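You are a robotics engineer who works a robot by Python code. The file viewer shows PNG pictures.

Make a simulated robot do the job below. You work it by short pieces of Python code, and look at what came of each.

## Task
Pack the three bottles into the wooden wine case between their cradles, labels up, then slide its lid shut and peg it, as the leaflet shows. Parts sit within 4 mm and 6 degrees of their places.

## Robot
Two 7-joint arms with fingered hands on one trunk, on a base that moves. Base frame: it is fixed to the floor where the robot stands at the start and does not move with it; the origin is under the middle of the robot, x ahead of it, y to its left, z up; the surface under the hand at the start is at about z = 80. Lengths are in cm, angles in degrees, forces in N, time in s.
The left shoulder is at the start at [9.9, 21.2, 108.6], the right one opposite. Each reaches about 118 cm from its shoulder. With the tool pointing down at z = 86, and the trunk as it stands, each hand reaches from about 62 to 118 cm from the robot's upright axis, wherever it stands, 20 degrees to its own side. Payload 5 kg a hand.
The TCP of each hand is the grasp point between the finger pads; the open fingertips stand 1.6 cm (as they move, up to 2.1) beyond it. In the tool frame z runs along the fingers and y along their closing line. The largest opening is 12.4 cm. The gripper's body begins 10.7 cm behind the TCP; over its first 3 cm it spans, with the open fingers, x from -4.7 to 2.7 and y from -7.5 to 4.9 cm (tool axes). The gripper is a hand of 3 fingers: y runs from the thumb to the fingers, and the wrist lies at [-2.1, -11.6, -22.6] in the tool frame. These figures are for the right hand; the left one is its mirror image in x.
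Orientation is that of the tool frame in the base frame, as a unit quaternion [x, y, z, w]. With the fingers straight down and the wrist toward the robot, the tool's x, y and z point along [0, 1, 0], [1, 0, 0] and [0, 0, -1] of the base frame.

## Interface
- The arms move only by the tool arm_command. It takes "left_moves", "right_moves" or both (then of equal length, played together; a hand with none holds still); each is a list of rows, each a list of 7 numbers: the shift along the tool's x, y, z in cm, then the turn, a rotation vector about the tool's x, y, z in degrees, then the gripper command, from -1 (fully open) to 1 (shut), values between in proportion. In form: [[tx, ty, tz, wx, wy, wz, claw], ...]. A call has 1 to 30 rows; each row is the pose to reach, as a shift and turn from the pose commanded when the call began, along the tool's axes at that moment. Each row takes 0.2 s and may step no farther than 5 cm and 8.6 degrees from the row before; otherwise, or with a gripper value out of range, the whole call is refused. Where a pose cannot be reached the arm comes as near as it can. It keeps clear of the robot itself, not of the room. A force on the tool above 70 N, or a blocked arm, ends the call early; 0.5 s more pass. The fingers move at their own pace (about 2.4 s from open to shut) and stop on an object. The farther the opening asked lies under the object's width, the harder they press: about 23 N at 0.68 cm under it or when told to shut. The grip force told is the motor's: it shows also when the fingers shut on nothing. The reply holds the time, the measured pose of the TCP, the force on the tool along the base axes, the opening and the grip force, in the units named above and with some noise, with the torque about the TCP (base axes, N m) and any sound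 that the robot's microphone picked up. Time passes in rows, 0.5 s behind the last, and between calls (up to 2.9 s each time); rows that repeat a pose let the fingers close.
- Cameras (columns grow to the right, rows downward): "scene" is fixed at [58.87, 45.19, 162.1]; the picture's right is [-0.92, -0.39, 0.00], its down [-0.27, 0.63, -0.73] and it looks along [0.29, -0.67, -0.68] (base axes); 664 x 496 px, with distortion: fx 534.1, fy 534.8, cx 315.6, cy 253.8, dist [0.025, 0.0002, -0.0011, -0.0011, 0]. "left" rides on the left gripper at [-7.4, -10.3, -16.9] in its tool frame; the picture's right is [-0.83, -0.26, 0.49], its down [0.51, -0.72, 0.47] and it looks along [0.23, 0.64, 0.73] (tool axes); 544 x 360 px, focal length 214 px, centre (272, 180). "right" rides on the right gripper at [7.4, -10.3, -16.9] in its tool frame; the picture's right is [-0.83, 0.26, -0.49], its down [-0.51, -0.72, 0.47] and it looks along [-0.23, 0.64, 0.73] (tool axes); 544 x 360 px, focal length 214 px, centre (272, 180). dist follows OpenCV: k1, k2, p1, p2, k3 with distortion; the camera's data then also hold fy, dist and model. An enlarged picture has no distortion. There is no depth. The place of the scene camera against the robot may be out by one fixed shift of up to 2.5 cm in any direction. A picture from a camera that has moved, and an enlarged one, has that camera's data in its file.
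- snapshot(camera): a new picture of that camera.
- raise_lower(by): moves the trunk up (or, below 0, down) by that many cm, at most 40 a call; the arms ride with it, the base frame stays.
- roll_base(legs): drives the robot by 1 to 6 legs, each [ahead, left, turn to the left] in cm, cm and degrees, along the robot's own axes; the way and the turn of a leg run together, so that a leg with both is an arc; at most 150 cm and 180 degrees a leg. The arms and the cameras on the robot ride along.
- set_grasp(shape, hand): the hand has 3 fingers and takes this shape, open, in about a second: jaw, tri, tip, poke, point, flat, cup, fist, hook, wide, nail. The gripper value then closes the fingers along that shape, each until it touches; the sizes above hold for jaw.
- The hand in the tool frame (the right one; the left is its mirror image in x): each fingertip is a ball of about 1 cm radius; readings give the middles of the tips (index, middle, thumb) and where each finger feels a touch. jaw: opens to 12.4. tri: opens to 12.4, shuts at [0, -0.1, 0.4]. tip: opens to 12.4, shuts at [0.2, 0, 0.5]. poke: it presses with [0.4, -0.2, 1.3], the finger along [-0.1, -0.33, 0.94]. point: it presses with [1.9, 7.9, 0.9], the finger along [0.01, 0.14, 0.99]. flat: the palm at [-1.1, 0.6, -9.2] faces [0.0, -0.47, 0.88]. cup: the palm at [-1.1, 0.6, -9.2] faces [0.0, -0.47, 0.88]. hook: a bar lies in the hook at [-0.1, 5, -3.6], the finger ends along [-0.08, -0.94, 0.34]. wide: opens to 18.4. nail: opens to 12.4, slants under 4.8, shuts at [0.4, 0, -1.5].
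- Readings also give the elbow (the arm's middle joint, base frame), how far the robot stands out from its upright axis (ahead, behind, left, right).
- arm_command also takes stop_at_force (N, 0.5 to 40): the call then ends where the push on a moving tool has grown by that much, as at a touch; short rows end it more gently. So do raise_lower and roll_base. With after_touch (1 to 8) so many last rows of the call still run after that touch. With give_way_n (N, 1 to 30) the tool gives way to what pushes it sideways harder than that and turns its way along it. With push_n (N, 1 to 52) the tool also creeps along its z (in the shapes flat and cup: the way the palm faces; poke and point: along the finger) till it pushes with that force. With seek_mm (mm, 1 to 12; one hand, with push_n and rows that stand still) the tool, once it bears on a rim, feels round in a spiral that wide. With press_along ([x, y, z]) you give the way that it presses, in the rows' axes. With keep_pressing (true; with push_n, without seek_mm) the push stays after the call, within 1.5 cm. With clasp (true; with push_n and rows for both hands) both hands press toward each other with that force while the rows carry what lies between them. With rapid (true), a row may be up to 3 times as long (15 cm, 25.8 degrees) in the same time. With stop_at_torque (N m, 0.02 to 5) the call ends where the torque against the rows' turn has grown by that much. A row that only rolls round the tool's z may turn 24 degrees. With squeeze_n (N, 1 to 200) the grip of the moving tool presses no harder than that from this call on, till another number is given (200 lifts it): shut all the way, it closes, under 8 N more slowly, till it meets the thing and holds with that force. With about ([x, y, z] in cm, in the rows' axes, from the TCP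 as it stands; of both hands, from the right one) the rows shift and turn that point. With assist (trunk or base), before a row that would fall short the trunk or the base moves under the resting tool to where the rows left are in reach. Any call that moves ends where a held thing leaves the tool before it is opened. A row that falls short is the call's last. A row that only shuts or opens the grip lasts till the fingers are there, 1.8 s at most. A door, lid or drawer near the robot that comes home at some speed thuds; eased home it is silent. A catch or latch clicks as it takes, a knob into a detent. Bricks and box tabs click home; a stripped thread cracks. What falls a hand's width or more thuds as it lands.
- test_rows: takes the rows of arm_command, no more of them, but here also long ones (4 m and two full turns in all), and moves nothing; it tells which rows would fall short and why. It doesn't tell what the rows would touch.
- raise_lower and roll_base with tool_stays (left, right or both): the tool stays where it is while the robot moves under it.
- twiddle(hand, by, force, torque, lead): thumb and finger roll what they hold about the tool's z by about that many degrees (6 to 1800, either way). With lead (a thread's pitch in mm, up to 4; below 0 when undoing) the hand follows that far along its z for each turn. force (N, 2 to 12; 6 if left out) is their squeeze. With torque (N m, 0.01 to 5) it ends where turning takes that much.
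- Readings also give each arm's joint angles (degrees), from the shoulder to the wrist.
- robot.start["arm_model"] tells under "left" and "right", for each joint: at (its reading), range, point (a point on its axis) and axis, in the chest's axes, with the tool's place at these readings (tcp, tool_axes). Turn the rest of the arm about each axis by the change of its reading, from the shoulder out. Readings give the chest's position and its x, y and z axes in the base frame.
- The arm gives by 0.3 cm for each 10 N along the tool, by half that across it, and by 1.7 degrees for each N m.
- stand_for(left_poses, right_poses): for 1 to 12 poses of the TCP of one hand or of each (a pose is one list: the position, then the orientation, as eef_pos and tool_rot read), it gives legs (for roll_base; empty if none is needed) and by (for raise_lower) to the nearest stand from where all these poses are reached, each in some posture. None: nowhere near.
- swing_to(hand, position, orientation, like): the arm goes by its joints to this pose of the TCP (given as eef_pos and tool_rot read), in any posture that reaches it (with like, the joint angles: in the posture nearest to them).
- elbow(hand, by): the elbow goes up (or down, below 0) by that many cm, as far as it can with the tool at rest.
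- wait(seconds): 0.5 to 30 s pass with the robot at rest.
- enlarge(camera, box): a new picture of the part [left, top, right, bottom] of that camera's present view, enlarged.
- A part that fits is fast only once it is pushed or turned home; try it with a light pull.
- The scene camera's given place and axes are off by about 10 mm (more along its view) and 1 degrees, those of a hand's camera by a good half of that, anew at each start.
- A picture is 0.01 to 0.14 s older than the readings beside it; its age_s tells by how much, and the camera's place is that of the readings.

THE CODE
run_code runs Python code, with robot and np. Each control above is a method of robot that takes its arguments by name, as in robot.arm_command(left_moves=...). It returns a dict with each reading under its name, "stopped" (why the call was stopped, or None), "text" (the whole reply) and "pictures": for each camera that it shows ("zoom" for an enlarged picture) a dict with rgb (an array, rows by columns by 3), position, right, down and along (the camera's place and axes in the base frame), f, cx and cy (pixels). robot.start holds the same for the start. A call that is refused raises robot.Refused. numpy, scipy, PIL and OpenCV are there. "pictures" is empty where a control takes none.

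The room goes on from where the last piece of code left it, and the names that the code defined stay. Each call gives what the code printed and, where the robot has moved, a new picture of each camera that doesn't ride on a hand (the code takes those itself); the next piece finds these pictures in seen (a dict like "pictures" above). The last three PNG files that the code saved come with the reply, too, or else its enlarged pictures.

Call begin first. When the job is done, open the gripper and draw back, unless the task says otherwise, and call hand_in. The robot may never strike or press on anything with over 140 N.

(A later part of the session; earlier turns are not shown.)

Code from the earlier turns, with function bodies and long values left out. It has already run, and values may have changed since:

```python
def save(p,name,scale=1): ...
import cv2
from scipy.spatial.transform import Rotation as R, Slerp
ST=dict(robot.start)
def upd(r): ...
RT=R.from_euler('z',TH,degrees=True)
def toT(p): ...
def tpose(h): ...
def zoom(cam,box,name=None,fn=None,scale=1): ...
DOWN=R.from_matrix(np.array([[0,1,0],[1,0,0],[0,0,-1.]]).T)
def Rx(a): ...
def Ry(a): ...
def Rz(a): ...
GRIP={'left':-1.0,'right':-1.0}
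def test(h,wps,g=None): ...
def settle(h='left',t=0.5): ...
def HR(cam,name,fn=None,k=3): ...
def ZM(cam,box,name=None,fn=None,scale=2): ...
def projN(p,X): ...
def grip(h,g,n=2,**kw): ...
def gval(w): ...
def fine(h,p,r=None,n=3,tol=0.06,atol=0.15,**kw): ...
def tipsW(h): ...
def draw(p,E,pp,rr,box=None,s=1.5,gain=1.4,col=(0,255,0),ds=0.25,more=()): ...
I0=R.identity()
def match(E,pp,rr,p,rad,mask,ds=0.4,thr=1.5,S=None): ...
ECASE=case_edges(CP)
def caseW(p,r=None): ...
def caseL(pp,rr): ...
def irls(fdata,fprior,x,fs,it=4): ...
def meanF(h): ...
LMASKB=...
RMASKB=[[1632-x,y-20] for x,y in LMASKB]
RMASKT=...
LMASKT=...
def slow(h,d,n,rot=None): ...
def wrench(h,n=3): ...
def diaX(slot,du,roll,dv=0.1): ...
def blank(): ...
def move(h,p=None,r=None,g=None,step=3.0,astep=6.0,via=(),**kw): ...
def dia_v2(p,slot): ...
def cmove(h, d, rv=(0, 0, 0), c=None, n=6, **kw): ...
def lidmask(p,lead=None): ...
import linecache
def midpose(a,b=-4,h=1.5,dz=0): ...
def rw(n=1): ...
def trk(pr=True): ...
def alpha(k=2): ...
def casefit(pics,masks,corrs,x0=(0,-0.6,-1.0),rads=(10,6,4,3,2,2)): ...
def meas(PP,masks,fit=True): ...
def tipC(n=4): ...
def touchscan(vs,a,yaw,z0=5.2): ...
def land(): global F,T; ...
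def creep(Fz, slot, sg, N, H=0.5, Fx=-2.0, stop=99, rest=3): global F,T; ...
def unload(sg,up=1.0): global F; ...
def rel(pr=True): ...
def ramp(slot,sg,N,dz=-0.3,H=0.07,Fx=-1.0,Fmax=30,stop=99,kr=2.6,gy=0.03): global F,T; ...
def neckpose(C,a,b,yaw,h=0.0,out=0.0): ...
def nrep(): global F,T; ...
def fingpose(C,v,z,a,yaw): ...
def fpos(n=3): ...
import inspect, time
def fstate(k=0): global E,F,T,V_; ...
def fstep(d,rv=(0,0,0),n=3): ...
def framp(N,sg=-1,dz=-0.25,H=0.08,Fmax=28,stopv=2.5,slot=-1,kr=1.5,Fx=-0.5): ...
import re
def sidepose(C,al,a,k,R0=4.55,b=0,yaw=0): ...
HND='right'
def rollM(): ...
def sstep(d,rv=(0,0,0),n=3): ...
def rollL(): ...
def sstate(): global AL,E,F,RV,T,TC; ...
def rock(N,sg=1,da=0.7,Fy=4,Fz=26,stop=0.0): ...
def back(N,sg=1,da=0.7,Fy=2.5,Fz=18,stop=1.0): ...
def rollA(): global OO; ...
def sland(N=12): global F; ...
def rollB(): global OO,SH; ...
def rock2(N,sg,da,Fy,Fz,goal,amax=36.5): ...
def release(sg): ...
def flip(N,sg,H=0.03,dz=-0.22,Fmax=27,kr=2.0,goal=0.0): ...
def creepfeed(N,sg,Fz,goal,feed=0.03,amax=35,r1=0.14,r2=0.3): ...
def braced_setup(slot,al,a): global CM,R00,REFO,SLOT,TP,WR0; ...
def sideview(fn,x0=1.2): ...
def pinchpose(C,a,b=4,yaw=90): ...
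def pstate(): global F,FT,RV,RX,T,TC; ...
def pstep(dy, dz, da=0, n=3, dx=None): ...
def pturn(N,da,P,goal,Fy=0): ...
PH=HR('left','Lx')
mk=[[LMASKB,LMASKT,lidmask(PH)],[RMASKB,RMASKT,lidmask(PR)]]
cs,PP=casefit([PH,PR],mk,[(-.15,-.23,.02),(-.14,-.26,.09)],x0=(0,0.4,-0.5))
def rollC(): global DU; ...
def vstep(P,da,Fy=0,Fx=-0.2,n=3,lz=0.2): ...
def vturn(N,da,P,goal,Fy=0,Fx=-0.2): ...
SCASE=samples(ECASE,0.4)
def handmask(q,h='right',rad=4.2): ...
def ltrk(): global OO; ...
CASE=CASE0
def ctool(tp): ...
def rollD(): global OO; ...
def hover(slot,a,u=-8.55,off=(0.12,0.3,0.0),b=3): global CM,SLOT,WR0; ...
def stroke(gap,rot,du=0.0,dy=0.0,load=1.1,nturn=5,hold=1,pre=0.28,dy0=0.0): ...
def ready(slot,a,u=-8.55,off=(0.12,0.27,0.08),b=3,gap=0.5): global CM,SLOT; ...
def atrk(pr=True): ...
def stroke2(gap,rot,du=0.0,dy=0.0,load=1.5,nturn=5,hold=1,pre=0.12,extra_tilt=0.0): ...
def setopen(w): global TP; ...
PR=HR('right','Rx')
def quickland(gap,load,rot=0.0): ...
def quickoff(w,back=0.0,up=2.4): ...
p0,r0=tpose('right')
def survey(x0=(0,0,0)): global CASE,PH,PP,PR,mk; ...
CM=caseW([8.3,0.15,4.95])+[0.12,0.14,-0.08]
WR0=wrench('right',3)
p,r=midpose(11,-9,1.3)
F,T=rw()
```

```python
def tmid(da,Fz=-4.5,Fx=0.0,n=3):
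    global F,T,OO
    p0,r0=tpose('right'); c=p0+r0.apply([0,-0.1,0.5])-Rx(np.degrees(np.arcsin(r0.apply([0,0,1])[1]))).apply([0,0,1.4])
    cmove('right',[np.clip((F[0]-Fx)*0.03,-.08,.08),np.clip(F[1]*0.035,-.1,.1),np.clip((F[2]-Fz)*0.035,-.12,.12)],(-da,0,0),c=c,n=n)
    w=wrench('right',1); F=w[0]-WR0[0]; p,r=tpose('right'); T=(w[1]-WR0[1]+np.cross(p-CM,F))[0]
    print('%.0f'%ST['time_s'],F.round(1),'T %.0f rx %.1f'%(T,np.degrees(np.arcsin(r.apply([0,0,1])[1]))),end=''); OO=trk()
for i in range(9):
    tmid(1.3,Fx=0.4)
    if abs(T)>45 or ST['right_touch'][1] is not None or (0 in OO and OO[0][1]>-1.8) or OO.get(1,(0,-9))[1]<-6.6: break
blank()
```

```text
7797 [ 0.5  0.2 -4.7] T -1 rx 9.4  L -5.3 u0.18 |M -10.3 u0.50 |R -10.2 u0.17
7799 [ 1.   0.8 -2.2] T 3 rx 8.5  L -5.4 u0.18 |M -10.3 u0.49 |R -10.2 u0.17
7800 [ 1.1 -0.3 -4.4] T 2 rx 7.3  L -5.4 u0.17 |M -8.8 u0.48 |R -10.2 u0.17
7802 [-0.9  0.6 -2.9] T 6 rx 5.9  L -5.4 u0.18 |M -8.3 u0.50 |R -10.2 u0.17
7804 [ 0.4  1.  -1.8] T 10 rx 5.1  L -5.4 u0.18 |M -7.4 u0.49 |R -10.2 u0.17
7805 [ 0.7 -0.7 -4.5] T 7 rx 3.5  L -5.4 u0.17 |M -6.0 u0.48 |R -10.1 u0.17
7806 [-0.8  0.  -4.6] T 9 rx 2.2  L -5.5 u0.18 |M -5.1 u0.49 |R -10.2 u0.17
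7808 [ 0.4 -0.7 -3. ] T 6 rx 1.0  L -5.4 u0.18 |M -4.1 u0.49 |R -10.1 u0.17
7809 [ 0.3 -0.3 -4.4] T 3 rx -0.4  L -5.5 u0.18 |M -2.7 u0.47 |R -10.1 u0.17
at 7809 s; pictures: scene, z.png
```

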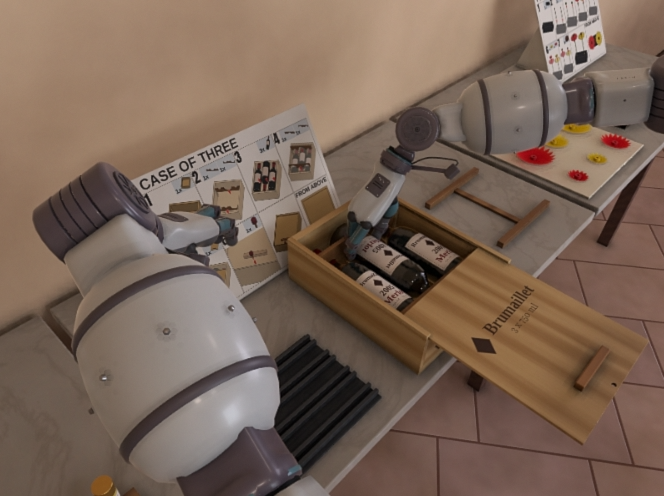

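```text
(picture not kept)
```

```python
tmid(1.3,Fx=0.4)
def midrelease():
    global F,T
    for i in range(3):
        tmid(np.clip(-T*0.06,-.4,.4),Fz=0.3)
        if abs(F[2])<1 and abs(T)<3.5: break
    for sq in (10,3):
        grip('right',1,3,squeeze_n=sq); F=meanF('right')-WR0[0]; cmove('right',np.clip(F*[0.02,0.03,0.03],-.06,.06),n=2); trk()
    grip('right',gval(7.2),4,squeeze_n=200); 
    for i in range(3): upd(robot.wait(seconds=2.5)); trk()
midrelease(); blank()
```

```text
7811 [-0.3  0.9 -5. ] T -3 rx -1.9  L -5.6 u0.18 |M -1.7 u0.50 |R -10.2 u0.17
7812 [ 0.7 -0.9 -2.7] T 1 rx -2.0  L -5.7 u0.17 |M -1.4 u0.49 |R -10.1 u0.17
7814 [-0.  -0.6 -0. ] T -1 rx -2.0  L -5.7 u0.18 |M -1.5 u0.48 |R -10.1 u0.17
right opening 5.86 grip 10.1 tips [[-0.04, 3.93, 0.51], [-1.3, -0.37, -7.13], [0.02, -4.01, 0.46]] 
  L -6.0 u0.17 |M -2.1 u0.50 |R -10.1 u0.17
right opening 6.12 grip 3.0 tips [[-0.04, 3.93, 0.51], [-1.28, -0.4, -6.69], [0.01, -4.09, 0.37]] 
  L -6.3 u0.17 |M -2.6 u0.50 |R -10.1 u0.17
right opening 7.34 grip 0.1 tips [[0.02, 4.54, 0.5], [-1.35, -0.32, -5.66], [0.04, -4.66, 0.44]] 
  L -6.5 u0.17 |M -3.2 u0.50 |R -10.2 u0.17
  L -6.5 u0.17 |M -3.2 u0.50 |R -10.2 u0.17
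  L -6.5 u0.17 |M -3.2 u0.50 |R -10.2 u0.17
at 7828 s; pictures: scene, z.png
```

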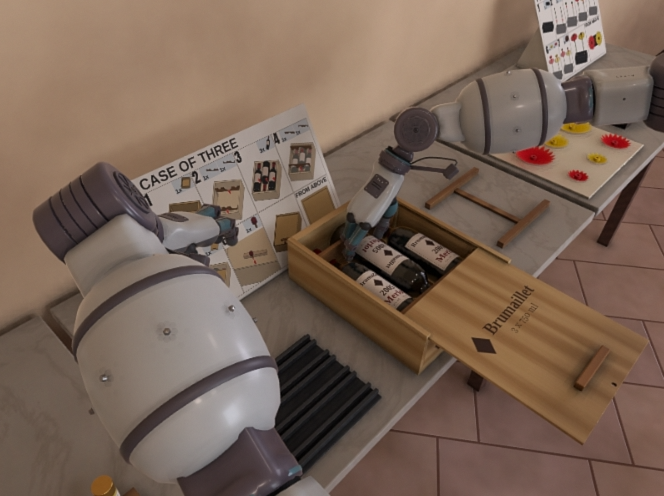

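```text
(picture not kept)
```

```python
p0,r0=tpose('right'); move('right',p0+[-0.3,-0.4,2.5],r0,step=0.5,stop_at_force=1.5); move('right',p0+[-1,-1,8],r0,step=1.2,stop_at_force=2)
move('right',[76,-22,101],Rz(90)*DOWN,stop_at_force=4); trk()
upd(robot.set_grasp(shape='jaw',hand='left')); GRIP['left']=-1; grip('left',-1,4,squeeze_n=200); upd(robot.wait(seconds=1.0)); TL=np.array(ST['left_fingertips'],float); print(TL)
CL=caseW([2.2,7.9,4.95])
def holdpose(yaw,pitch,dz=0,dv=0):
    r=Rz(yaw)*Ry(pitch)*DOWN; return CL+[0,dv,4.6+dz]-r.apply(TL[2]),r
for yaw in (0,-25,-45):
    p,r=holdpose(yaw,19); cam=p+r.apply([-7.4,-10.3,-16.9]); al=r.apply([0.23,0.64,0.73]); rt=r.apply([-0.83,-0.26,0.49]); dn=r.apply([0.51,-0.72,0.47])
    uv=[(lambda d:(round(272+214*d@rt/(d@al)),round(180+214*d@dn/(d@al))))(diaX(s,0,0)-cam) for s in (1,0,-1)]
    print(yaw,'fingers',[caseL(p+r.apply(t),I0)[0].round(1) for t in TL[:2]],'cam',cam.round(1),'wrist',(p+r.apply([2.1,-11.6,-22.6])).round(1),uv)
    test('left',[holdpose(yaw,19,8),(p,r)])
blank()
```

```text
L -6.5 u0.17 |M -3.2 u0.50 |R -10.2 u0.17
left opening 11.64 grip 0.1 tips [[-0.88, 7.08, 0.42], [1.52, 7.15, 0.49], [0.02, -7.17, 0.22]] 
[[-0.88  7.08  0.42]
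 [ 1.52  7.15  0.49]
 [ 0.02 -7.17  0.22]]
0 fingers [array([15.6,  7.1,  4.7]), array([15.6,  9.5,  4.6])] cam [ 84.6  -3.1 106.7] wrist [ 85.2   6.4 112.5] [(316, 362), (391, 267), (571, 275)]
every row is in reach
left fingertips at the last pose, as now bent (base frame): [[90.0, -31.7, 84.5], [90.9, -29.6, 84.3], [77.8, -26.0, 89.3]]
-25 fingers [array([14. ,  1.5,  4.7]), array([15.1,  3.7,  4.6])] cam [ 81.2  -3.5 106.7] wrist [ 85.8   4.8 112.5] [(335, 350), (358, 228), (479, 168)]
every row is in reach
left fingertips at the last pose, as now bent (base frame): [[86.5, -36.3, 84.4], [88.2, -34.8, 84.3], [77.8, -26.0, 89.3]]
-45 fingers [array([11.1, -2.1,  4.7]), array([12.9, -0.4,  4.6])] cam [ 78.6  -2.8 106.7] wrist [ 85.7   3.5 112.5] [(345, 333), (326, 210), (402, 126)]
every row is in reach
left fingertips at the last pose, as now bent (base frame): [[82.4, -38.6, 84.4], [84.6, -37.8, 84.3], [77.8, -26.0, 89.3]]
at 7847 s; pictures: scene, z.png
```

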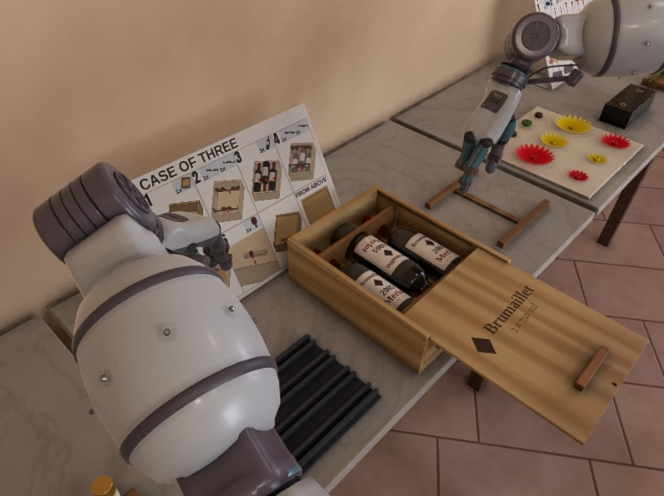

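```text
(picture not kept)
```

```python
def holdpose(yaw,pitch,dz=0,dv=0):
    r=Rz(yaw)*Ry(pitch)*DOWN; return CL+[0,dv,4.6+dz]-r.apply(TL[2]),r
CL=caseW([2.4,7.9,4.95])
for yaw in (-60,-70,-80,-90):
    p,r=holdpose(yaw,-7); cam=p+r.apply([-7.4,-10.3,-16.9]); al=r.apply([0.23,0.64,0.73]); rt=r.apply([-0.83,-0.26,0.49]); dn=r.apply([0.51,-0.72,0.47])
    uv=[(lambda d:(round(272+214*d@rt/(d@al)),round(180+214*d@dn/(d@al))))(diaX(s,0,0)-cam) for s in (1,0,-1)]
    print(yaw,'fingers',[caseL(p+r.apply(t),I0)[0].round(1) for t in TL[:2]],'cam',cam.round(1),'wrist',(p+r.apply([2.1,-11.6,-22.6])).round(1),uv)
test('left',[holdpose(-70,-7,8),holdpose(-70,-7)])
```

```text
-60 fingers [array([ 8.8, -4.8, 11.1]), array([10.9, -3.6, 11. ])] cam [ 73.2   5.1 106.1] wrist [ 80.4  11.6 111.6] [(351, 327), (317, 218), (361, 148)]
-70 fingers [array([ 6.5, -5.7, 11.1]), array([ 8.8, -4.9, 11. ])] cam [ 73.4   6.7 106.1] wrist [ 81.7  11.8 111.6] [(352, 314), (304, 218), (335, 149)]
-80 fingers [array([ 4.1, -6.2, 11.1]), array([ 6.5, -5.8, 11. ])] cam [ 74.    8.2 106.1] wrist [ 83.   11.8 111.6] [(350, 302), (292, 220), (312, 153)]
-90 fingers [array([ 1.6, -6.3, 11.1]), array([ 4. , -6.3, 11. ])] cam [ 74.8   9.5 106.1] wrist [ 84.3  11.5 111.6] [(347, 290), (280, 225), (291, 160)]
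every row is in reach
left fingertips at the last pose, as now bent (base frame): [[76.8, -40.3, 90.8], [79.1, -40.4, 90.7], [78.0, -26.1, 89.3]]
at 7849 s; pictures: scene
```

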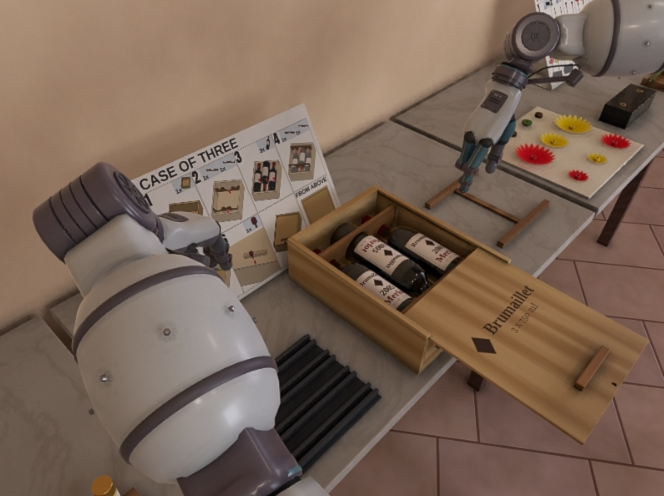

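```python
CL=caseW([2.3,7.9,4.95])+[0.15,0.2,0.0]
move('left',*holdpose(-85,-7,12),via=[([85,24,104],Rz(-80)*DOWN)],step=2,stop_at_force=4)
move('left',*holdpose(-85,-7,2.5),step=1,stop_at_force=2); fine('left',*holdpose(-85,-7,1.2)); WL0=wrench('left',3); settle()
LB3=[262,112,420,360]
q=ZM('left',LB3); print(q['rgb'].shape); draw(q,ECASE,*CASE,s=2.2).save('a.png'); q0=ZM('left',[0,0,544,360]); save(q0,'b.png',1.6); blank()
```

```text
(360, 544, 3)
at 7881 s; pictures: scene, a.png, b.png, z.png
```

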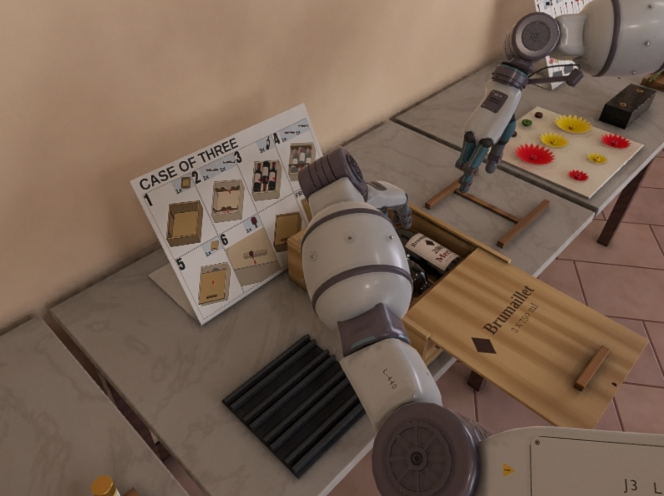

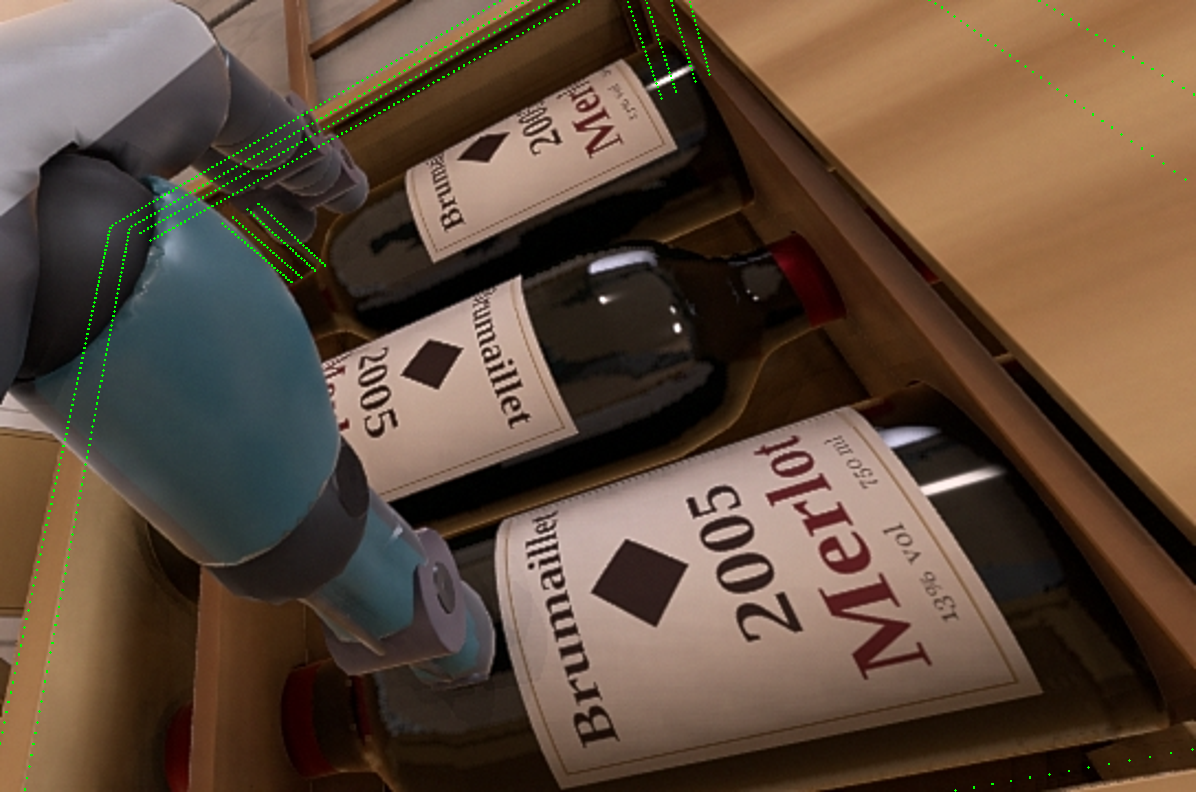

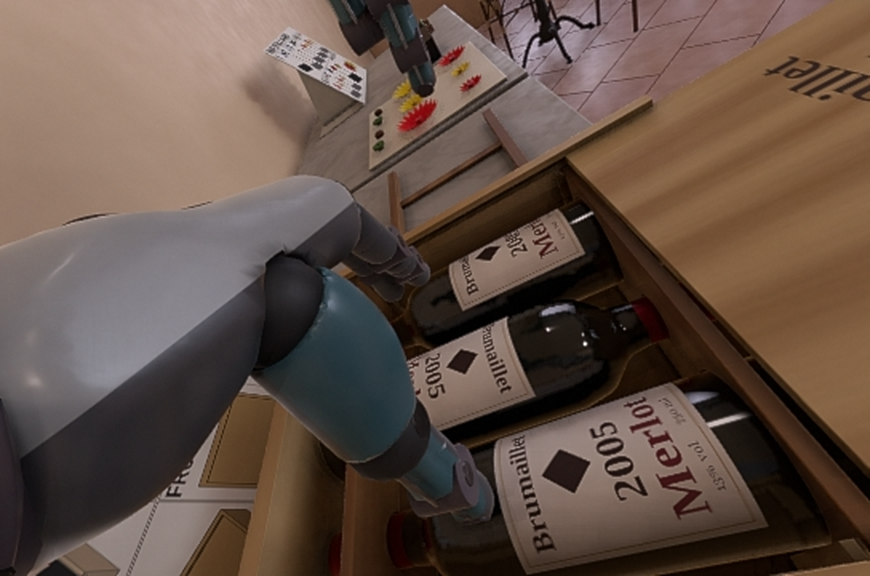

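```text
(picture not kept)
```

```python
FL=np.zeros(3)
for i in range(12):
    slow('left',[0,0,-0.15],2); FL=toT(ST['left_force'])-WL0[0]
    if FL[2]>2.5 or ST['left_touch']: break
def lstate(pr=True):
    global FL
    FL=meanF('left')-WL0[0]; p,r=tpose('left'); tc=ST['left_touch'] or [None]*3; tp=np.array(ST['left_fingertips'])
    if pr: print('L:',FL.round(1),'tip',(tipsW('left')[2]-CL).round(2),None if tc[2] is None else ((p+r.apply(tc[2])-CL).round(2),(np.array(tc[2])-tp[2]).round(1)),'MORE' if tc[0] or tc[1] else '')
lstate()
for i in range(4):
    cmove('left',[np.clip(FL[0]*0.05,-.08,.08),np.clip((FL[1]+1.0)*0.06,-.1,.1),np.clip((FL[2]-7)*0.07,-.25,.1)],(0,0,0),n=2); lstate()
    if FL[2]>6.2: break
LB4=[262,104,412,236]; SRW=SCASE[(SCASE[:,1]<-11)&(SCASE[:,2]>9.5)]
def rtrk(show=False):
    global OO
    q=ZM('left',LB4); mk=[handmask(q),lidmask(q)]
    pl,rl=tpose('left'); P=np.array([pl+rl.apply([x,y,z]) for x in(-2.3,3.5) for y in(3,9) for z in(1.8,-12)]); mk.append(cv2.convexHull(np.clip(projN(q,P),-5000,5000).astype('float32'))[:,0])
    x=RT.copy(); cam=lambda y:dict(q,position=q['position']+[0,y[0],y[1]])
    for rad in (5,2):
        idx,m,nn,w=match(None,*CASE,cam(x),rad,mk,S=SRW,thr=2); W=CASE[0]+CASE[1].apply(SRW[idx,:3])
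        f=lambda y:w*np.einsum('ij,ij->i',projN(cam(y),W)-m,nn); x=irls(f,lambda y:(y-RT)/np.array([.4,.05]),x,0.6)
    q=cam(x); OO={}
    for s in (0,-1):
        d=dia_v2(q,s)
        if d is not None and abs(d[2]-2.17)<0.3: OO[s]=np.array(d[:2])
    if show: draw(q,ECASE,*CASE,s=2).save('a.png')
    print('[%.2f n%d|%s]'%(x[0],len(idx),' '.join('%s u%.2f %.1f'%('RML'[s+1],*OO[s]) for s in OO)),end=' ')
    return OO[-1][1] if -1 in OO else np.nan
RT=np.array([-0.2,0.0]); t0=time.time(); rtrk(True); print(time.time()-t0); lstate(False); rtrk(); blank()
```

```text
L: [ 0.1 -0.3  0.9] tip [0.05 0.25 5.08] (array([-0.08,  0.05,  3.99]), array([-0.2,  0.1,  1.1])) 
L: [0.2 1.7 3.1] tip [0.03 0.17 4.64] (array([ 0.08, -0.06,  3.8 ]), array([0. , 0.1, 0.9])) 
L: [0.4 0.8 6.2] tip [0.1  0.36 4.46] (array([-0.09,  0.49,  3.53]), array([-0.2, -0.2,  0.9])) 
Traceback (most recent call last):
  File "code12", line 23, in ZM
    return calib(zoom(cam,box,name,fn,scale))
                 ~~~~^^^^^^^^^^^^^^^^^^^^^^^
  File "code6", line 19, in zoom
    p=tcam(robot.enlarge(camera=cam,box=[int(round(b)) for b in box])['pictures']['zoom']); p['cam']=cam
  File "code6", line 9, in tcam
    for k in('position','right','down','along'): q[k]=toT(p[k])
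                                                      ~~~^^^^^^
  File "code6", line 3, in toT
    def toT(p): return RT.inv().apply(np.array(p,float))
                       ^^^^^^
AttributeError: 'numpy.ndarray' object has no attribute 'inv'
at 7898 s; pictures: scene, 12800_zoom.png
```

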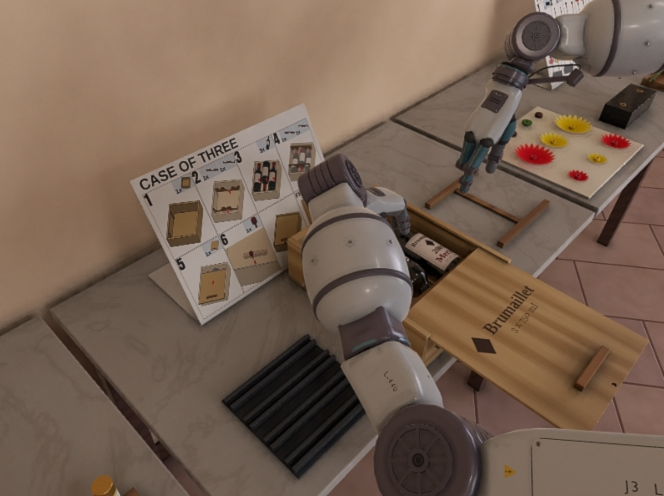

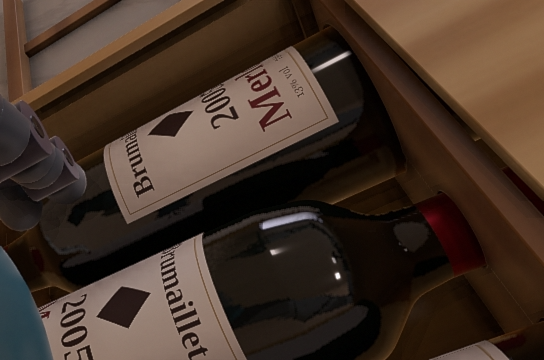

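```python
src=''.join(linecache.cache['code6'][2]); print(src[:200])
ang=float(re.search(r'TH\s*=\s*(-?[\d.]+)',src).group(1)); RT=R.from_euler('z',ang,degrees=True); print(ang,tpose('right')[0].round(2),(tipsW('left')[2]-CL).round(2))
RW0=np.array([-0.2,0.0])
def rtrk(show=False):
    global OO
    q=ZM('left',LB4); mk=[handmask(q),lidmask(q)]
    pl,rl=tpose('left'); P=np.array([pl+rl.apply([x,y,z]) for x in(-2.3,3.5) for y in(3,9) for z in(1.8,-12)]); mk.append(cv2.convexHull(np.clip(projN(q,P),-5000,5000).astype('float32'))[:,0])
    x=RW0.copy(); cam=lambda y:dict(q,position=q['position']+[0,y[0],y[1]])
    for rad in (5,2):
        idx,m,nn,w=match(None,*CASE,cam(x),rad,mk,S=SRW,thr=2); W=CASE[0]+CASE[1].apply(SRW[idx,:3])
        f=lambda y:w*np.einsum('ij,ij->i',projN(cam(y),W)-m,nn); x=irls(f,lambda y:(y-RW0)/np.array([.4,.05]),x,0.6)
    q=cam(x); OO={}
    for s in (0,-1):
        d=dia_v2(q,s)
        if d is not None and abs(d[2]-2.17)<0.3: OO[s]=np.array(d[:2])
    if show: draw(q,ECASE,*CASE,s=2).save('a.png')
    print('[%.2f n%d|%s]'%(x[0],len(idx),' '.join('%s u%.2f %.1f'%('RML'[s+1],*OO[s]) for s in OO)),end=' ')
    return OO[-1][1] if -1 in OO else np.nan
LB4=[255,92,415,232]
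t0=time.time(); rtrk(True); print(time.time()-t0); lstate(); rtrk(); blank()
```

```text
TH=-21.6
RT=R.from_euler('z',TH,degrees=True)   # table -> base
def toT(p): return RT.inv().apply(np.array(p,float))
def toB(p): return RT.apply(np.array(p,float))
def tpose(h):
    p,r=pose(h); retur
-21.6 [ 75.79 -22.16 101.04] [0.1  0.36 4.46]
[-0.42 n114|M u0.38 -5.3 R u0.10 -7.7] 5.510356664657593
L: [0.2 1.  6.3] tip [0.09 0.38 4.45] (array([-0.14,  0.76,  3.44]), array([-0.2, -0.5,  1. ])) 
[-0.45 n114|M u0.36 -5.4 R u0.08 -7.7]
at 7902 s; pictures: scene, a.png, z.png
```

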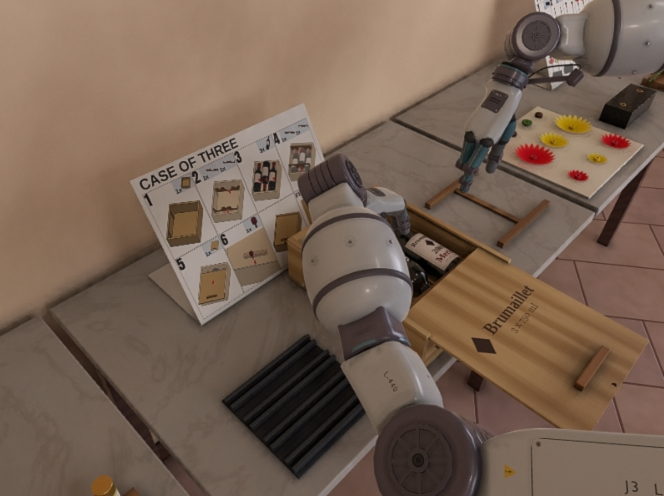

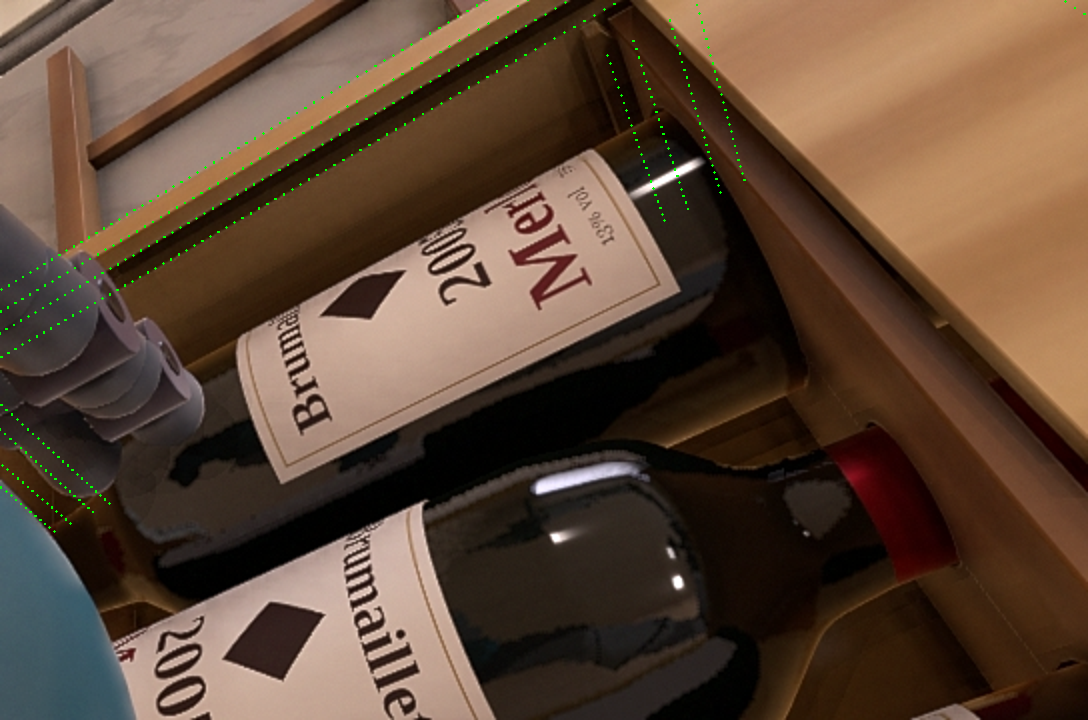

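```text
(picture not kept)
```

```python
cmove('left',[0,0,0.9],n=3); cmove('left',[0,1.45,0.0],n=4); WL0=wrench('left',2); lstate()
for i in range(10):
    slow('left',[0,0,-0.15],2); FL=toT(ST['left_force'])-WL0[0]
    if FL[2]>2.5 or ST['left_touch']: break
lstate()
for i in range(4):
    cmove('left',[np.clip(FL[0]*0.05,-.08,.08),np.clip((FL[1]-0.2*FL[2])*0.06,-.1,.1),np.clip((FL[2]-8)*0.07,-.25,.1)],(0,0,0),n=2); lstate()
    if FL[2]>7: break
rtrk(); blank()
```

```text
L: [-0.1  0.3 -0.1] tip [-0.06  1.75  5.01] None 
L: [ 0.4 -0.1  0.1] tip [0.05 1.79 4.39] (array([-0.03,  1.62,  3.36]), array([-0.1,  0. ,  1. ])) 
L: [ 0.1 -0.2  3.5] tip [0.02 1.92 4.24] (array([0.12, 1.7 , 3.38]), array([0.1, 0.1, 0.9])) 
L: [0.4 3.5 5.3] tip [0.14 1.92 4.25] (array([0.09, 1.8 , 3.26]), array([-0.1,  0. ,  1. ])) 
L: [-0.4  0.8  6.6] tip [0.13 1.63 4.04] (array([0.1 , 1.43, 3.46]), array([-0. ,  0.1,  0.6])) 
L: [0.4 0.9 7.2] tip [0.06 1.63 4.02] (array([0.07, 1.53, 3.44]), array([0. , 0. , 0.6])) 
[-0.19 n102|M u0.39 -4.2 R u0.09 -6.5]
at 7922 s; pictures: scene, z.png
```

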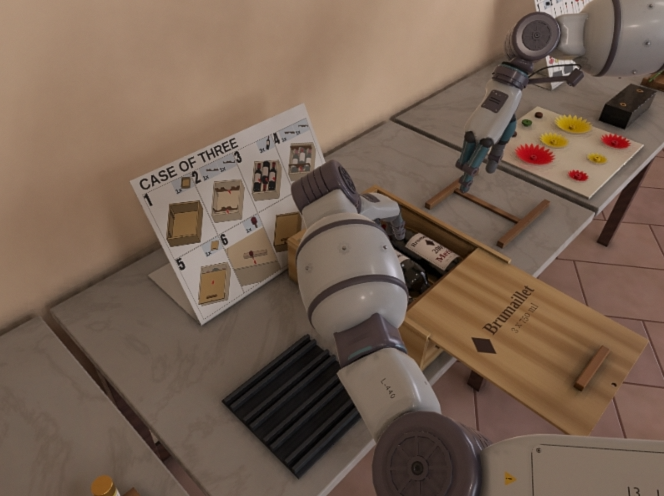

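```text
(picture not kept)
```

```python
LB4=[262,100,420,330]
def rtrk(show=False):
    global OO
    q=ZM('left',LB4); mk=[handmask(q),lidmask(q)]
    pl,rl=tpose('left'); P=np.array([pl+rl.apply([x,y,z]) for x in(-2.3,3.5) for y in(3,9) for z in(1.8,-12)]); mk.append(cv2.convexHull(np.clip(projN(q,P),-5000,5000).astype('float32'))[:,0])
    mk.append(np.array([[0,0],[175,0],[175,120],[130,360],[0,360]],'float32'))
    x=RW0.copy(); cam=lambda y:dict(q,position=q['position']+[0,y[0],y[1]])
    for rad in (4,2):
        idx,m,nn,w=match(None,*CASE,cam(x),rad,mk,S=SRW,thr=2); W=CASE[0]+CASE[1].apply(SRW[idx,:3])
        if len(idx)>8: f=lambda y:w*np.einsum('ij,ij->i',projN(cam(y),W)-m,nn); x=irls(f,lambda y:(y-RW0)/np.array([.4,.05]),x,0.6)
    q=cam(x); OO={}
    for s in (1,0,-1):
        d=dia_v2(q,s)
        if d is not None and abs(d[2]-2.17)<0.35: OO[s]=np.array(d[:2])
    if show: draw(q,ECASE,*CASE,s=2).save('a.png')
    print('[%.2f n%d|%s]'%(x[0],len(idx),' '.join('%s u%.2f %.1f'%('RML'[s+1],*OO[s]) for s in OO)),end=' ')
    return OO[-1][1] if -1 in OO else np.nan
ROLL=rtrk; RW0=np.array([-0.3,0.0])
setopen(4.7); CM=caseW([-8.65,-7.97,4.95])+(0.12,0.25,0.08)
test('right',[(pinchpose(CM,-12,3)[0]+[0,0,8],pinchpose(CM,-12,3)[1]),pinchpose(CM,-12,3),pinchpose(CM,-29,3)])
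move('right',[72,-14,99],Rz(90)*DOWN,step=1.5,stop_at_force=3); lstate()
ready(-1,-12,u=-8.65,off=(0.12,0.25,0.08),gap=0.8); WR0=wrench('right',2); print((tipsW('right')-CM).round(2)[[0,2]],ST['right_touch']); lstate(); rtrk(True); blank()
```

```text
right opening 5.56 grip 0.0 tips [[-0.01, 3.76, 0.48], [-1.35, -0.32, -5.66], [-0.02, -3.92, 0.42]] 
right opening 4.66 grip 0.1 tips [[0.17, 3.21, 0.48], [-1.35, -0.32, -5.66], [0.0, -3.5, 0.41]] 
every row is in reach
right fingertips at the last pose, as now bent (base frame): [[63.8, -32.4, 85.9], [65.3, -33.3, 93.0], [61.7, -37.9, 89.3]]
L: [0.5 1.4 7. ] tip [0.19 1.65 4.13] (array([0.08, 1.51, 3.43]), array([-0.1,  0.1,  0.7])) 
[[-0.05  3.97  3.14]
 [ 0.11 -2.59  4.58]] None
L: [-0.1 -0.3  6.3] tip [0.22 1.78 3.93] (array([0.08, 1.85, 3.24]), array([-0.1, -0.1,  0.7])) 
[-0.18 n13|L u0.15 6.8 M u0.45 -6.1 R u0.17 -7.6]
at 7949 s; pictures: scene, a.png, z.png
```

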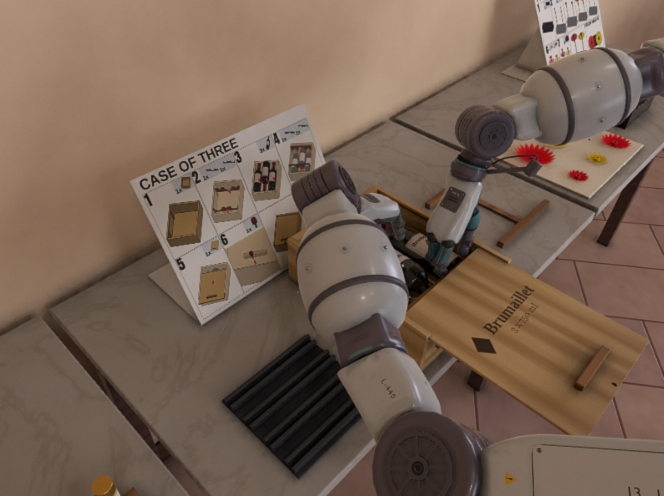

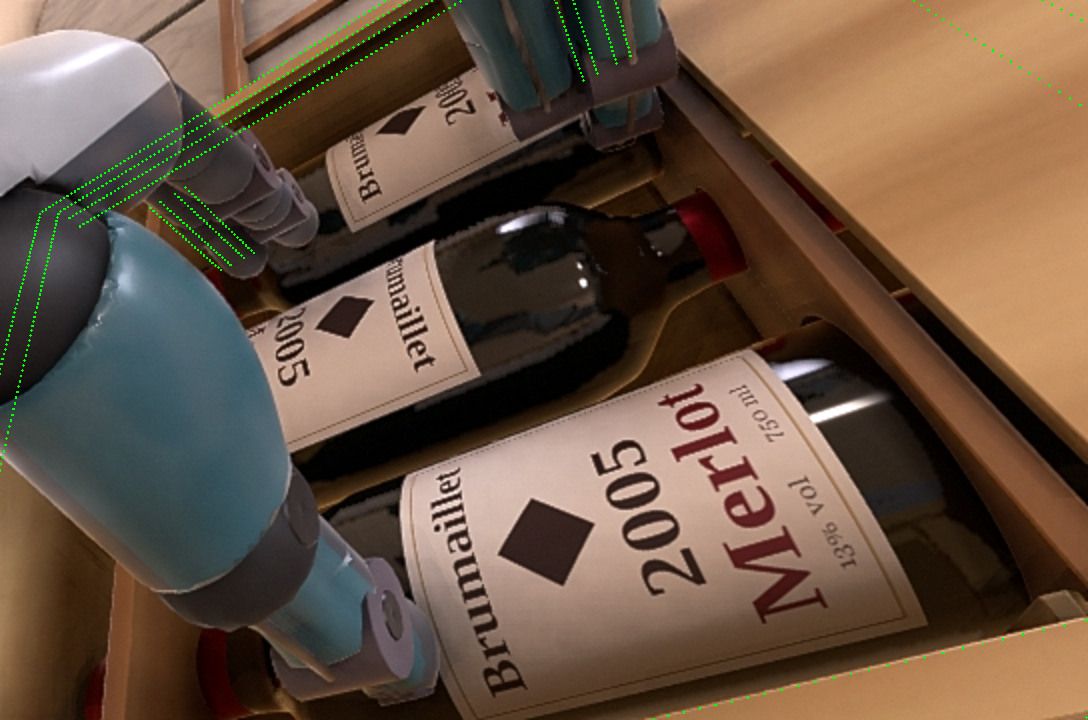

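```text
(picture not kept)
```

```python
SW2=SCASE[(np.abs(SCASE[:,1])>11)&(SCASE[:,2]>9.5)&(SCASE[:,0]>-10.5)&(SCASE[:,0]<6)]
def handmask(q,h='right'):
    p,r=tpose(h); P=np.array([p+r.apply([x,y,z]) for x in(-2.9,2.0) for y in(-6,6.8) for z in(1.5,-10)]+[p+r.apply([x,y,-20]) for x in(-3.7,4) for y in(-12,0)])
    return cv2.convexHull(np.clip(projN(q,P),-5000,5000).astype('float32'))[:,0]
LB4=[270,100,420,345]; RW0=np.array([-0.2,0.0,0.0])
def rtrk(show=False):
    global OO
    q=ZM('left',LB4); mk=[handmask(q)]
    pl,rl=tpose('left'); P=np.array([pl+rl.apply([x,y,z]) for x in(-2.3,3.5) for y in(3,8.6) for z in(1.8,-12)]); mk.append(cv2.convexHull(np.clip(projN(q,P),-5000,5000).astype('float32'))[:,0])
    P=np.array([pl+rl.apply([x,y,z]) for x in(-1.5,2) for y in(-8.6,-5.5) for z in(1.4,-10)]); mk.append(cv2.convexHull(np.clip(projN(q,P),-5000,5000).astype('float32'))[:,0])
    x=RW0.copy()
    def cam(y):
        Q=Rx(y[2]); return dict(q,position=q['position']+[0,y[0],y[1]],right=Q.apply(q['right']),down=Q.apply(q['down']),along=Q.apply(q['along']))
    for rad in (5,2):
        idx,m,nn,w=match(None,*CASE,cam(x),rad,mk,S=SW2,thr=2); W=CASE[0]+CASE[1].apply(SW2[idx,:3])
        if len(idx)>8: f=lambda y:w*np.einsum('ij,ij->i',projN(cam(y),W)-m,nn); x=irls(f,lambda y:(y-RW0)/np.array([.4,.15,.25]),x,0.6)
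    q=cam(x); OO={}
    for s in (1,0,-1):
        d=dia_v2(q,s)
        if d is not None and abs(d[2]-2.17)<0.35: OO[s]=np.array(d[:2])
    if show: draw(q,SW2 if 0 else ECASE,*CASE,s=2).save('a.png')
    print('[%.2f %.2f %.1f n%d/%d|%s]'%(*x,(SW2[idx,1]>0).sum(),(SW2[idx,1]<0).sum(),' '.join('%s u%.2f %.1f'%('RML'[s+1],*OO[s]) for s in OO)),end=' ')
    return OO[-1][1] if -1 in OO else np.nan
ROLL=rtrk
rtrk(True); print(); lstate(); rtrk(); blank()
```

```text
[-0.14 0.04 0.1 n32/76|L u0.13 7.5 M u0.45 -5.6 R u0.17 -7.4] 
L: [0.2 3.2 6.4] tip [-0.03  1.76  4.15] (array([-0.23,  2.19,  3.09]), array([-0.2, -0.5,  1. ])) 
[-0.15 0.06 0.1 n34/75|L u-0.06 7.4 M u0.27 -6.2 R u-0.03 -7.5]
at 7953 s; pictures: scene, a.png, z.png
```

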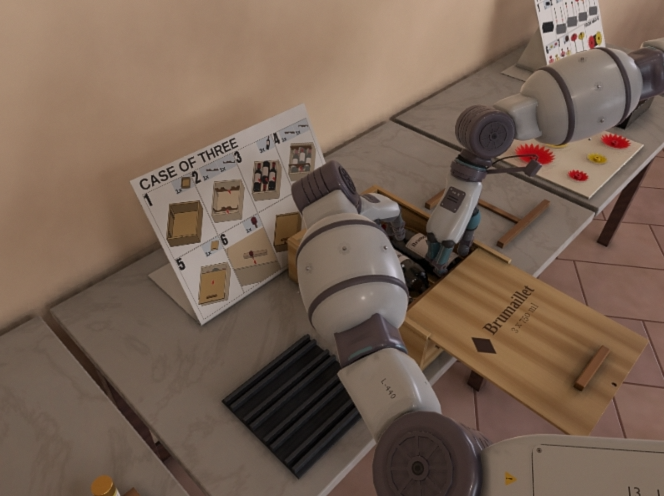

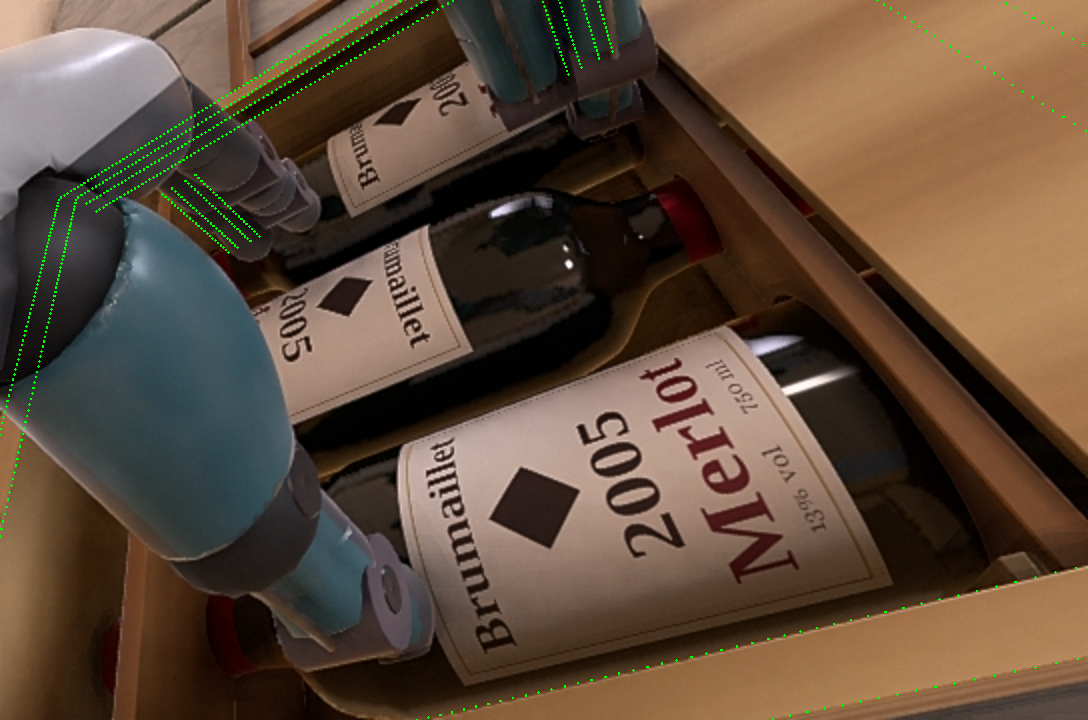

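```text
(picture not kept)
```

```python
for i in range(3):
    cmove('left',[np.clip(FL[0]*0.05,-.08,.08),-0.07+np.clip((FL[1]-0.5*FL[2])*0.05,-.1,.1),0.03+np.clip((FL[2]-8)*0.05,-.1,.1)],(2.1,0,0),c=tipsW('left')[2],n=3); lstate(); rtrk(); print()
print([caseL(w,I0)[0].round(1) for w in tipsW('left')]); blank()
```

```text
L: [0.4 1.9 7.3] tip [0.04 1.83 4.09] (array([0.07, 1.58, 3.37]), array([0. , 0.2, 0.7])) 
[-0.12 -0.04 -0.1 n28/68|L u0.02 7.3 M u0.32 -6.2 R u-0.01 -7.5] 
L: [-0.8  2.4  8.1] tip [0.09 1.81 3.97] (array([0.02, 1.55, 3.44]), array([-0.1,  0.2,  0.5])) 
[-0.15 0.01 -0.1 n22/56|L u0.04 7.4 M u0.36 -6.1 R u0.04 -7.7] 
L: [-0.4  2.7  7.1] tip [0.13 1.68 3.97] (array([0.16, 1.5 , 3.37]), array([0. , 0.2, 0.6])) 
[-0.21 0.00 -0.2 n48/48|L u0.07 4.0 M u0.38 -6.4 R u0.08 -7.9] 
[array([ 3. , -4.4,  8.5]), array([ 5.4, -4.3,  8.5]), array([2.6, 9.8, 8.9])]
at 7964 s; pictures: scene, z.png
```

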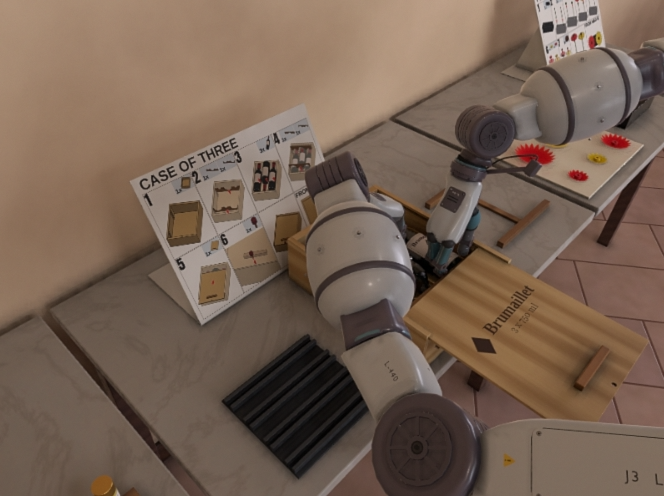

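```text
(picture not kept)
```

```python
def lsteer(target=1.5,Fz=8):
    e=OO[1][1]-target if 1 in OO else 0.0
    dv=np.clip(-0.03*e,-.1,.1)
    if FL[1]>5.5: dv=max(dv,0.02)
    if FL[1]<0.3: dv=min(dv,-0.02)
    cmove('left',[np.clip(FL[0]*0.03,-.05,.05),dv,-0.45*dv+np.clip((FL[2]-Fz)*0.03,-.06,.06)],n=1)
def both(da,P,target=1.5,vert=False):
    global FL
    lsteer(target)
    if vert: cmove(HND,[np.clip(F[0]*0.03,-.06,.06),np.clip(F[1]*0.04,-.15,.15),np.clip((F[2]-P)*0.05,-.2,.2)],(da,0,0),c=CM,n=2); pstate()
    else: pstep(np.clip(FT[1]*0.04,-.12,.12),np.clip((FT[2]-P)*0.045,-.22,.15),da,n=2)
    FL=toT(ST['left_force'])-WL0[0]; tc=ST['left_touch'] or [None]*3
    print('      left',FL.round(1),None if tc[2] is None else (np.array(tc[2])-ST['left_fingertips'][2]).round(1)[1:],'MORE' if tc[0] or tc[1] else '')
quickland(0.8,1.3,-1.5)
for i in range(8):
    both(-1.9,19)
    if RV>1.2 or abs(T)>80 or RX<-26.5: break
blank()
```

```text
[-0.15 -0.05 -0.2 n50/46|L u-0.02 4.1 M u0.30 -6.5 R u0.00 -9.0] 7968 Ft [-0.9 -3.  17.1] T -37 rx -14.0 op 6.85 g5  i(64 r3.64 -0.6,0.4) t(-36 r3.76 0.5,0.6) ROLL -8.97
[-0.17 0.01 -0.2 n45/50|L u0.02 3.3 M u0.34 -6.7 R u0.04 -8.6] 7971 Ft [-0.4 -1.7 16.2] T -15 rx -15.4 op 6.85 g5  i(65 r3.63 -0.6,0.3) t(-35 r3.70 0.6,0.6) ROLL -8.62
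      left [0.7 3.2 5.6] [0.2 0.6] 
[-0.20 -0.01 -0.2 n45/48|L u0.00 3.3 M u0.33 -6.9 R u0.03 -8.0] 7975 Ft [-0.8 -3.1 17.3] T 1 rx -17.3 op 6.96 g5  i(70 r3.64 -0.6,0.4) t(-33 r3.50 0.8,0.5) ROLL -7.95
      left [2.3 2.8 6.5] [0.3 0.6] 
[-0.06 0.06 -0.1 n38/50|L u0.03 2.7 M u0.36 -7.5 R u0.07 -8.0] 7979 Ft [ 0.1 -2.3 19.6] T 22 rx -18.9 op 7.00 g5  i(72 r3.58 -0.5,0.4) t(-34 r3.57 0.8,0.5) ROLL -8.02
      left [1.1 3.8 6. ] [0.3 0.5] 
[-0.05 0.07 -0.1 n25/50|L u0.04 2.2 M u0.38 -8.1 R u0.10 -8.0] 7982 Ft [ 1.7 -1.4 18.5] T 32 rx -20.1 op 7.00 g5  i(72 r3.59 -0.6,0.3) t(-33 r3.60 0.7,0.5) ROLL -7.97
      left [0.3 2.5 5.9] [0.2 0.6] 
[-0.09 0.05 -0.2 n39/50|L u-0.00 2.9 M u0.33 -8.0 R u0.05 -7.1] 7986 Ft [-0.8  0.3 19.2] T 40 rx -21.7 op 7.00 g5  i(76 r3.63 -0.5,0.4) t(-31 r3.55 0.7,0.5) ROLL -7.06
      left [-0.2  3.1  6.6] [0.3 0.5] 
[-0.11 0.04 -0.1 n37/50|L u0.01 2.9 M u0.34 -8.2 R u0.05 -5.0] 7989 Ft [ 0.9 -0.7 19.6] T 41 rx -24.1 op 6.97 g5  i(77 r3.62 -0.5,0.4) t(-27 r3.60 0.7,0.4) ROLL -5.00
      left [0.5 4.7 7.3] [0.1 0.6] 
[-0.09 0.02 -0.1 n38/48|L u-0.02 3.1 M u0.33 -7.9 R u0.07 -3.7] 7992 Ft [-0.5 -1.1 18.1] T 48 rx -25.8 op 6.97 g6  i(79 r3.60 -0.5,0.3) t(-26 r3.54 0.8,0.4) ROLL -3.71
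      left [0.3 4.7 9. ] [0.3 0.6] MORE
[0.04 0.01 0.0 n0/46|M u0.34 -11.4 R u0.19 -15.7] 7996 Ft [-0.4 -4.  18.5] T -34 rx -29.1 op 6.34 g1  i(77 r2.93 -0.6,0.4) t(-25 r3.91 0.4,0.3) ROLL -15.75
      left [-0.4  1.5  5.8] [0.2 0.6]
at 7996 s; pictures: scene, z.png
```

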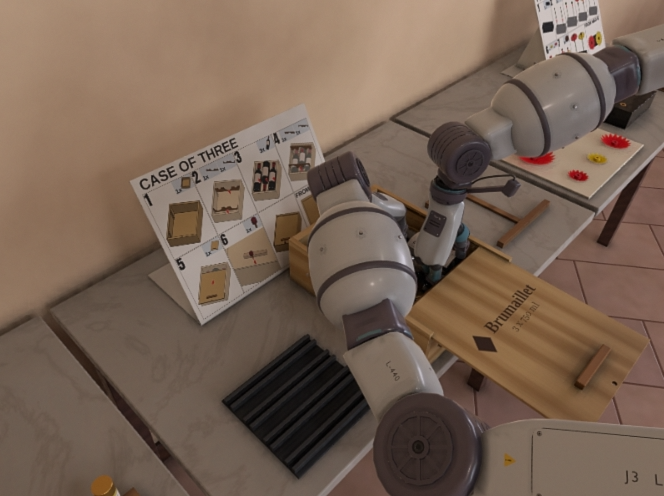

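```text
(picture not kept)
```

```python
F=meanF('right')-WR0[0]; print(F.round(1))
cmove('right',[0,np.clip(F[1]*0.06,-.6,.6),np.clip((F[2]-8)*0.05,0,.6)],n=2); F=toT(ST['right_force'])-WR0[0]; print(F.round(1),ST['right_touch']); lstate()
q=ZM('left',LB4); draw(q,ECASE,*CASE,s=2).save('a.png'); z=zoom('scene',[380,170,664,450],fn='b.png',scale=1.3); blank()
```

```text
[-0.3  3.5 16.6]
[0.  0.7 7.8] [[0.02, 4.9, -1.5], [-1.36, 4.27, -3.48], [-0.02, -3.2, 0.77]]
L: [-1.4  5.1  6.1] tip [0.03 1.21 3.73] (array([0.  , 0.93, 3.12]), array([-0.1,  0.3,  0.6]))
at 8001 s; pictures: scene, a.png, b.png, z.png
```

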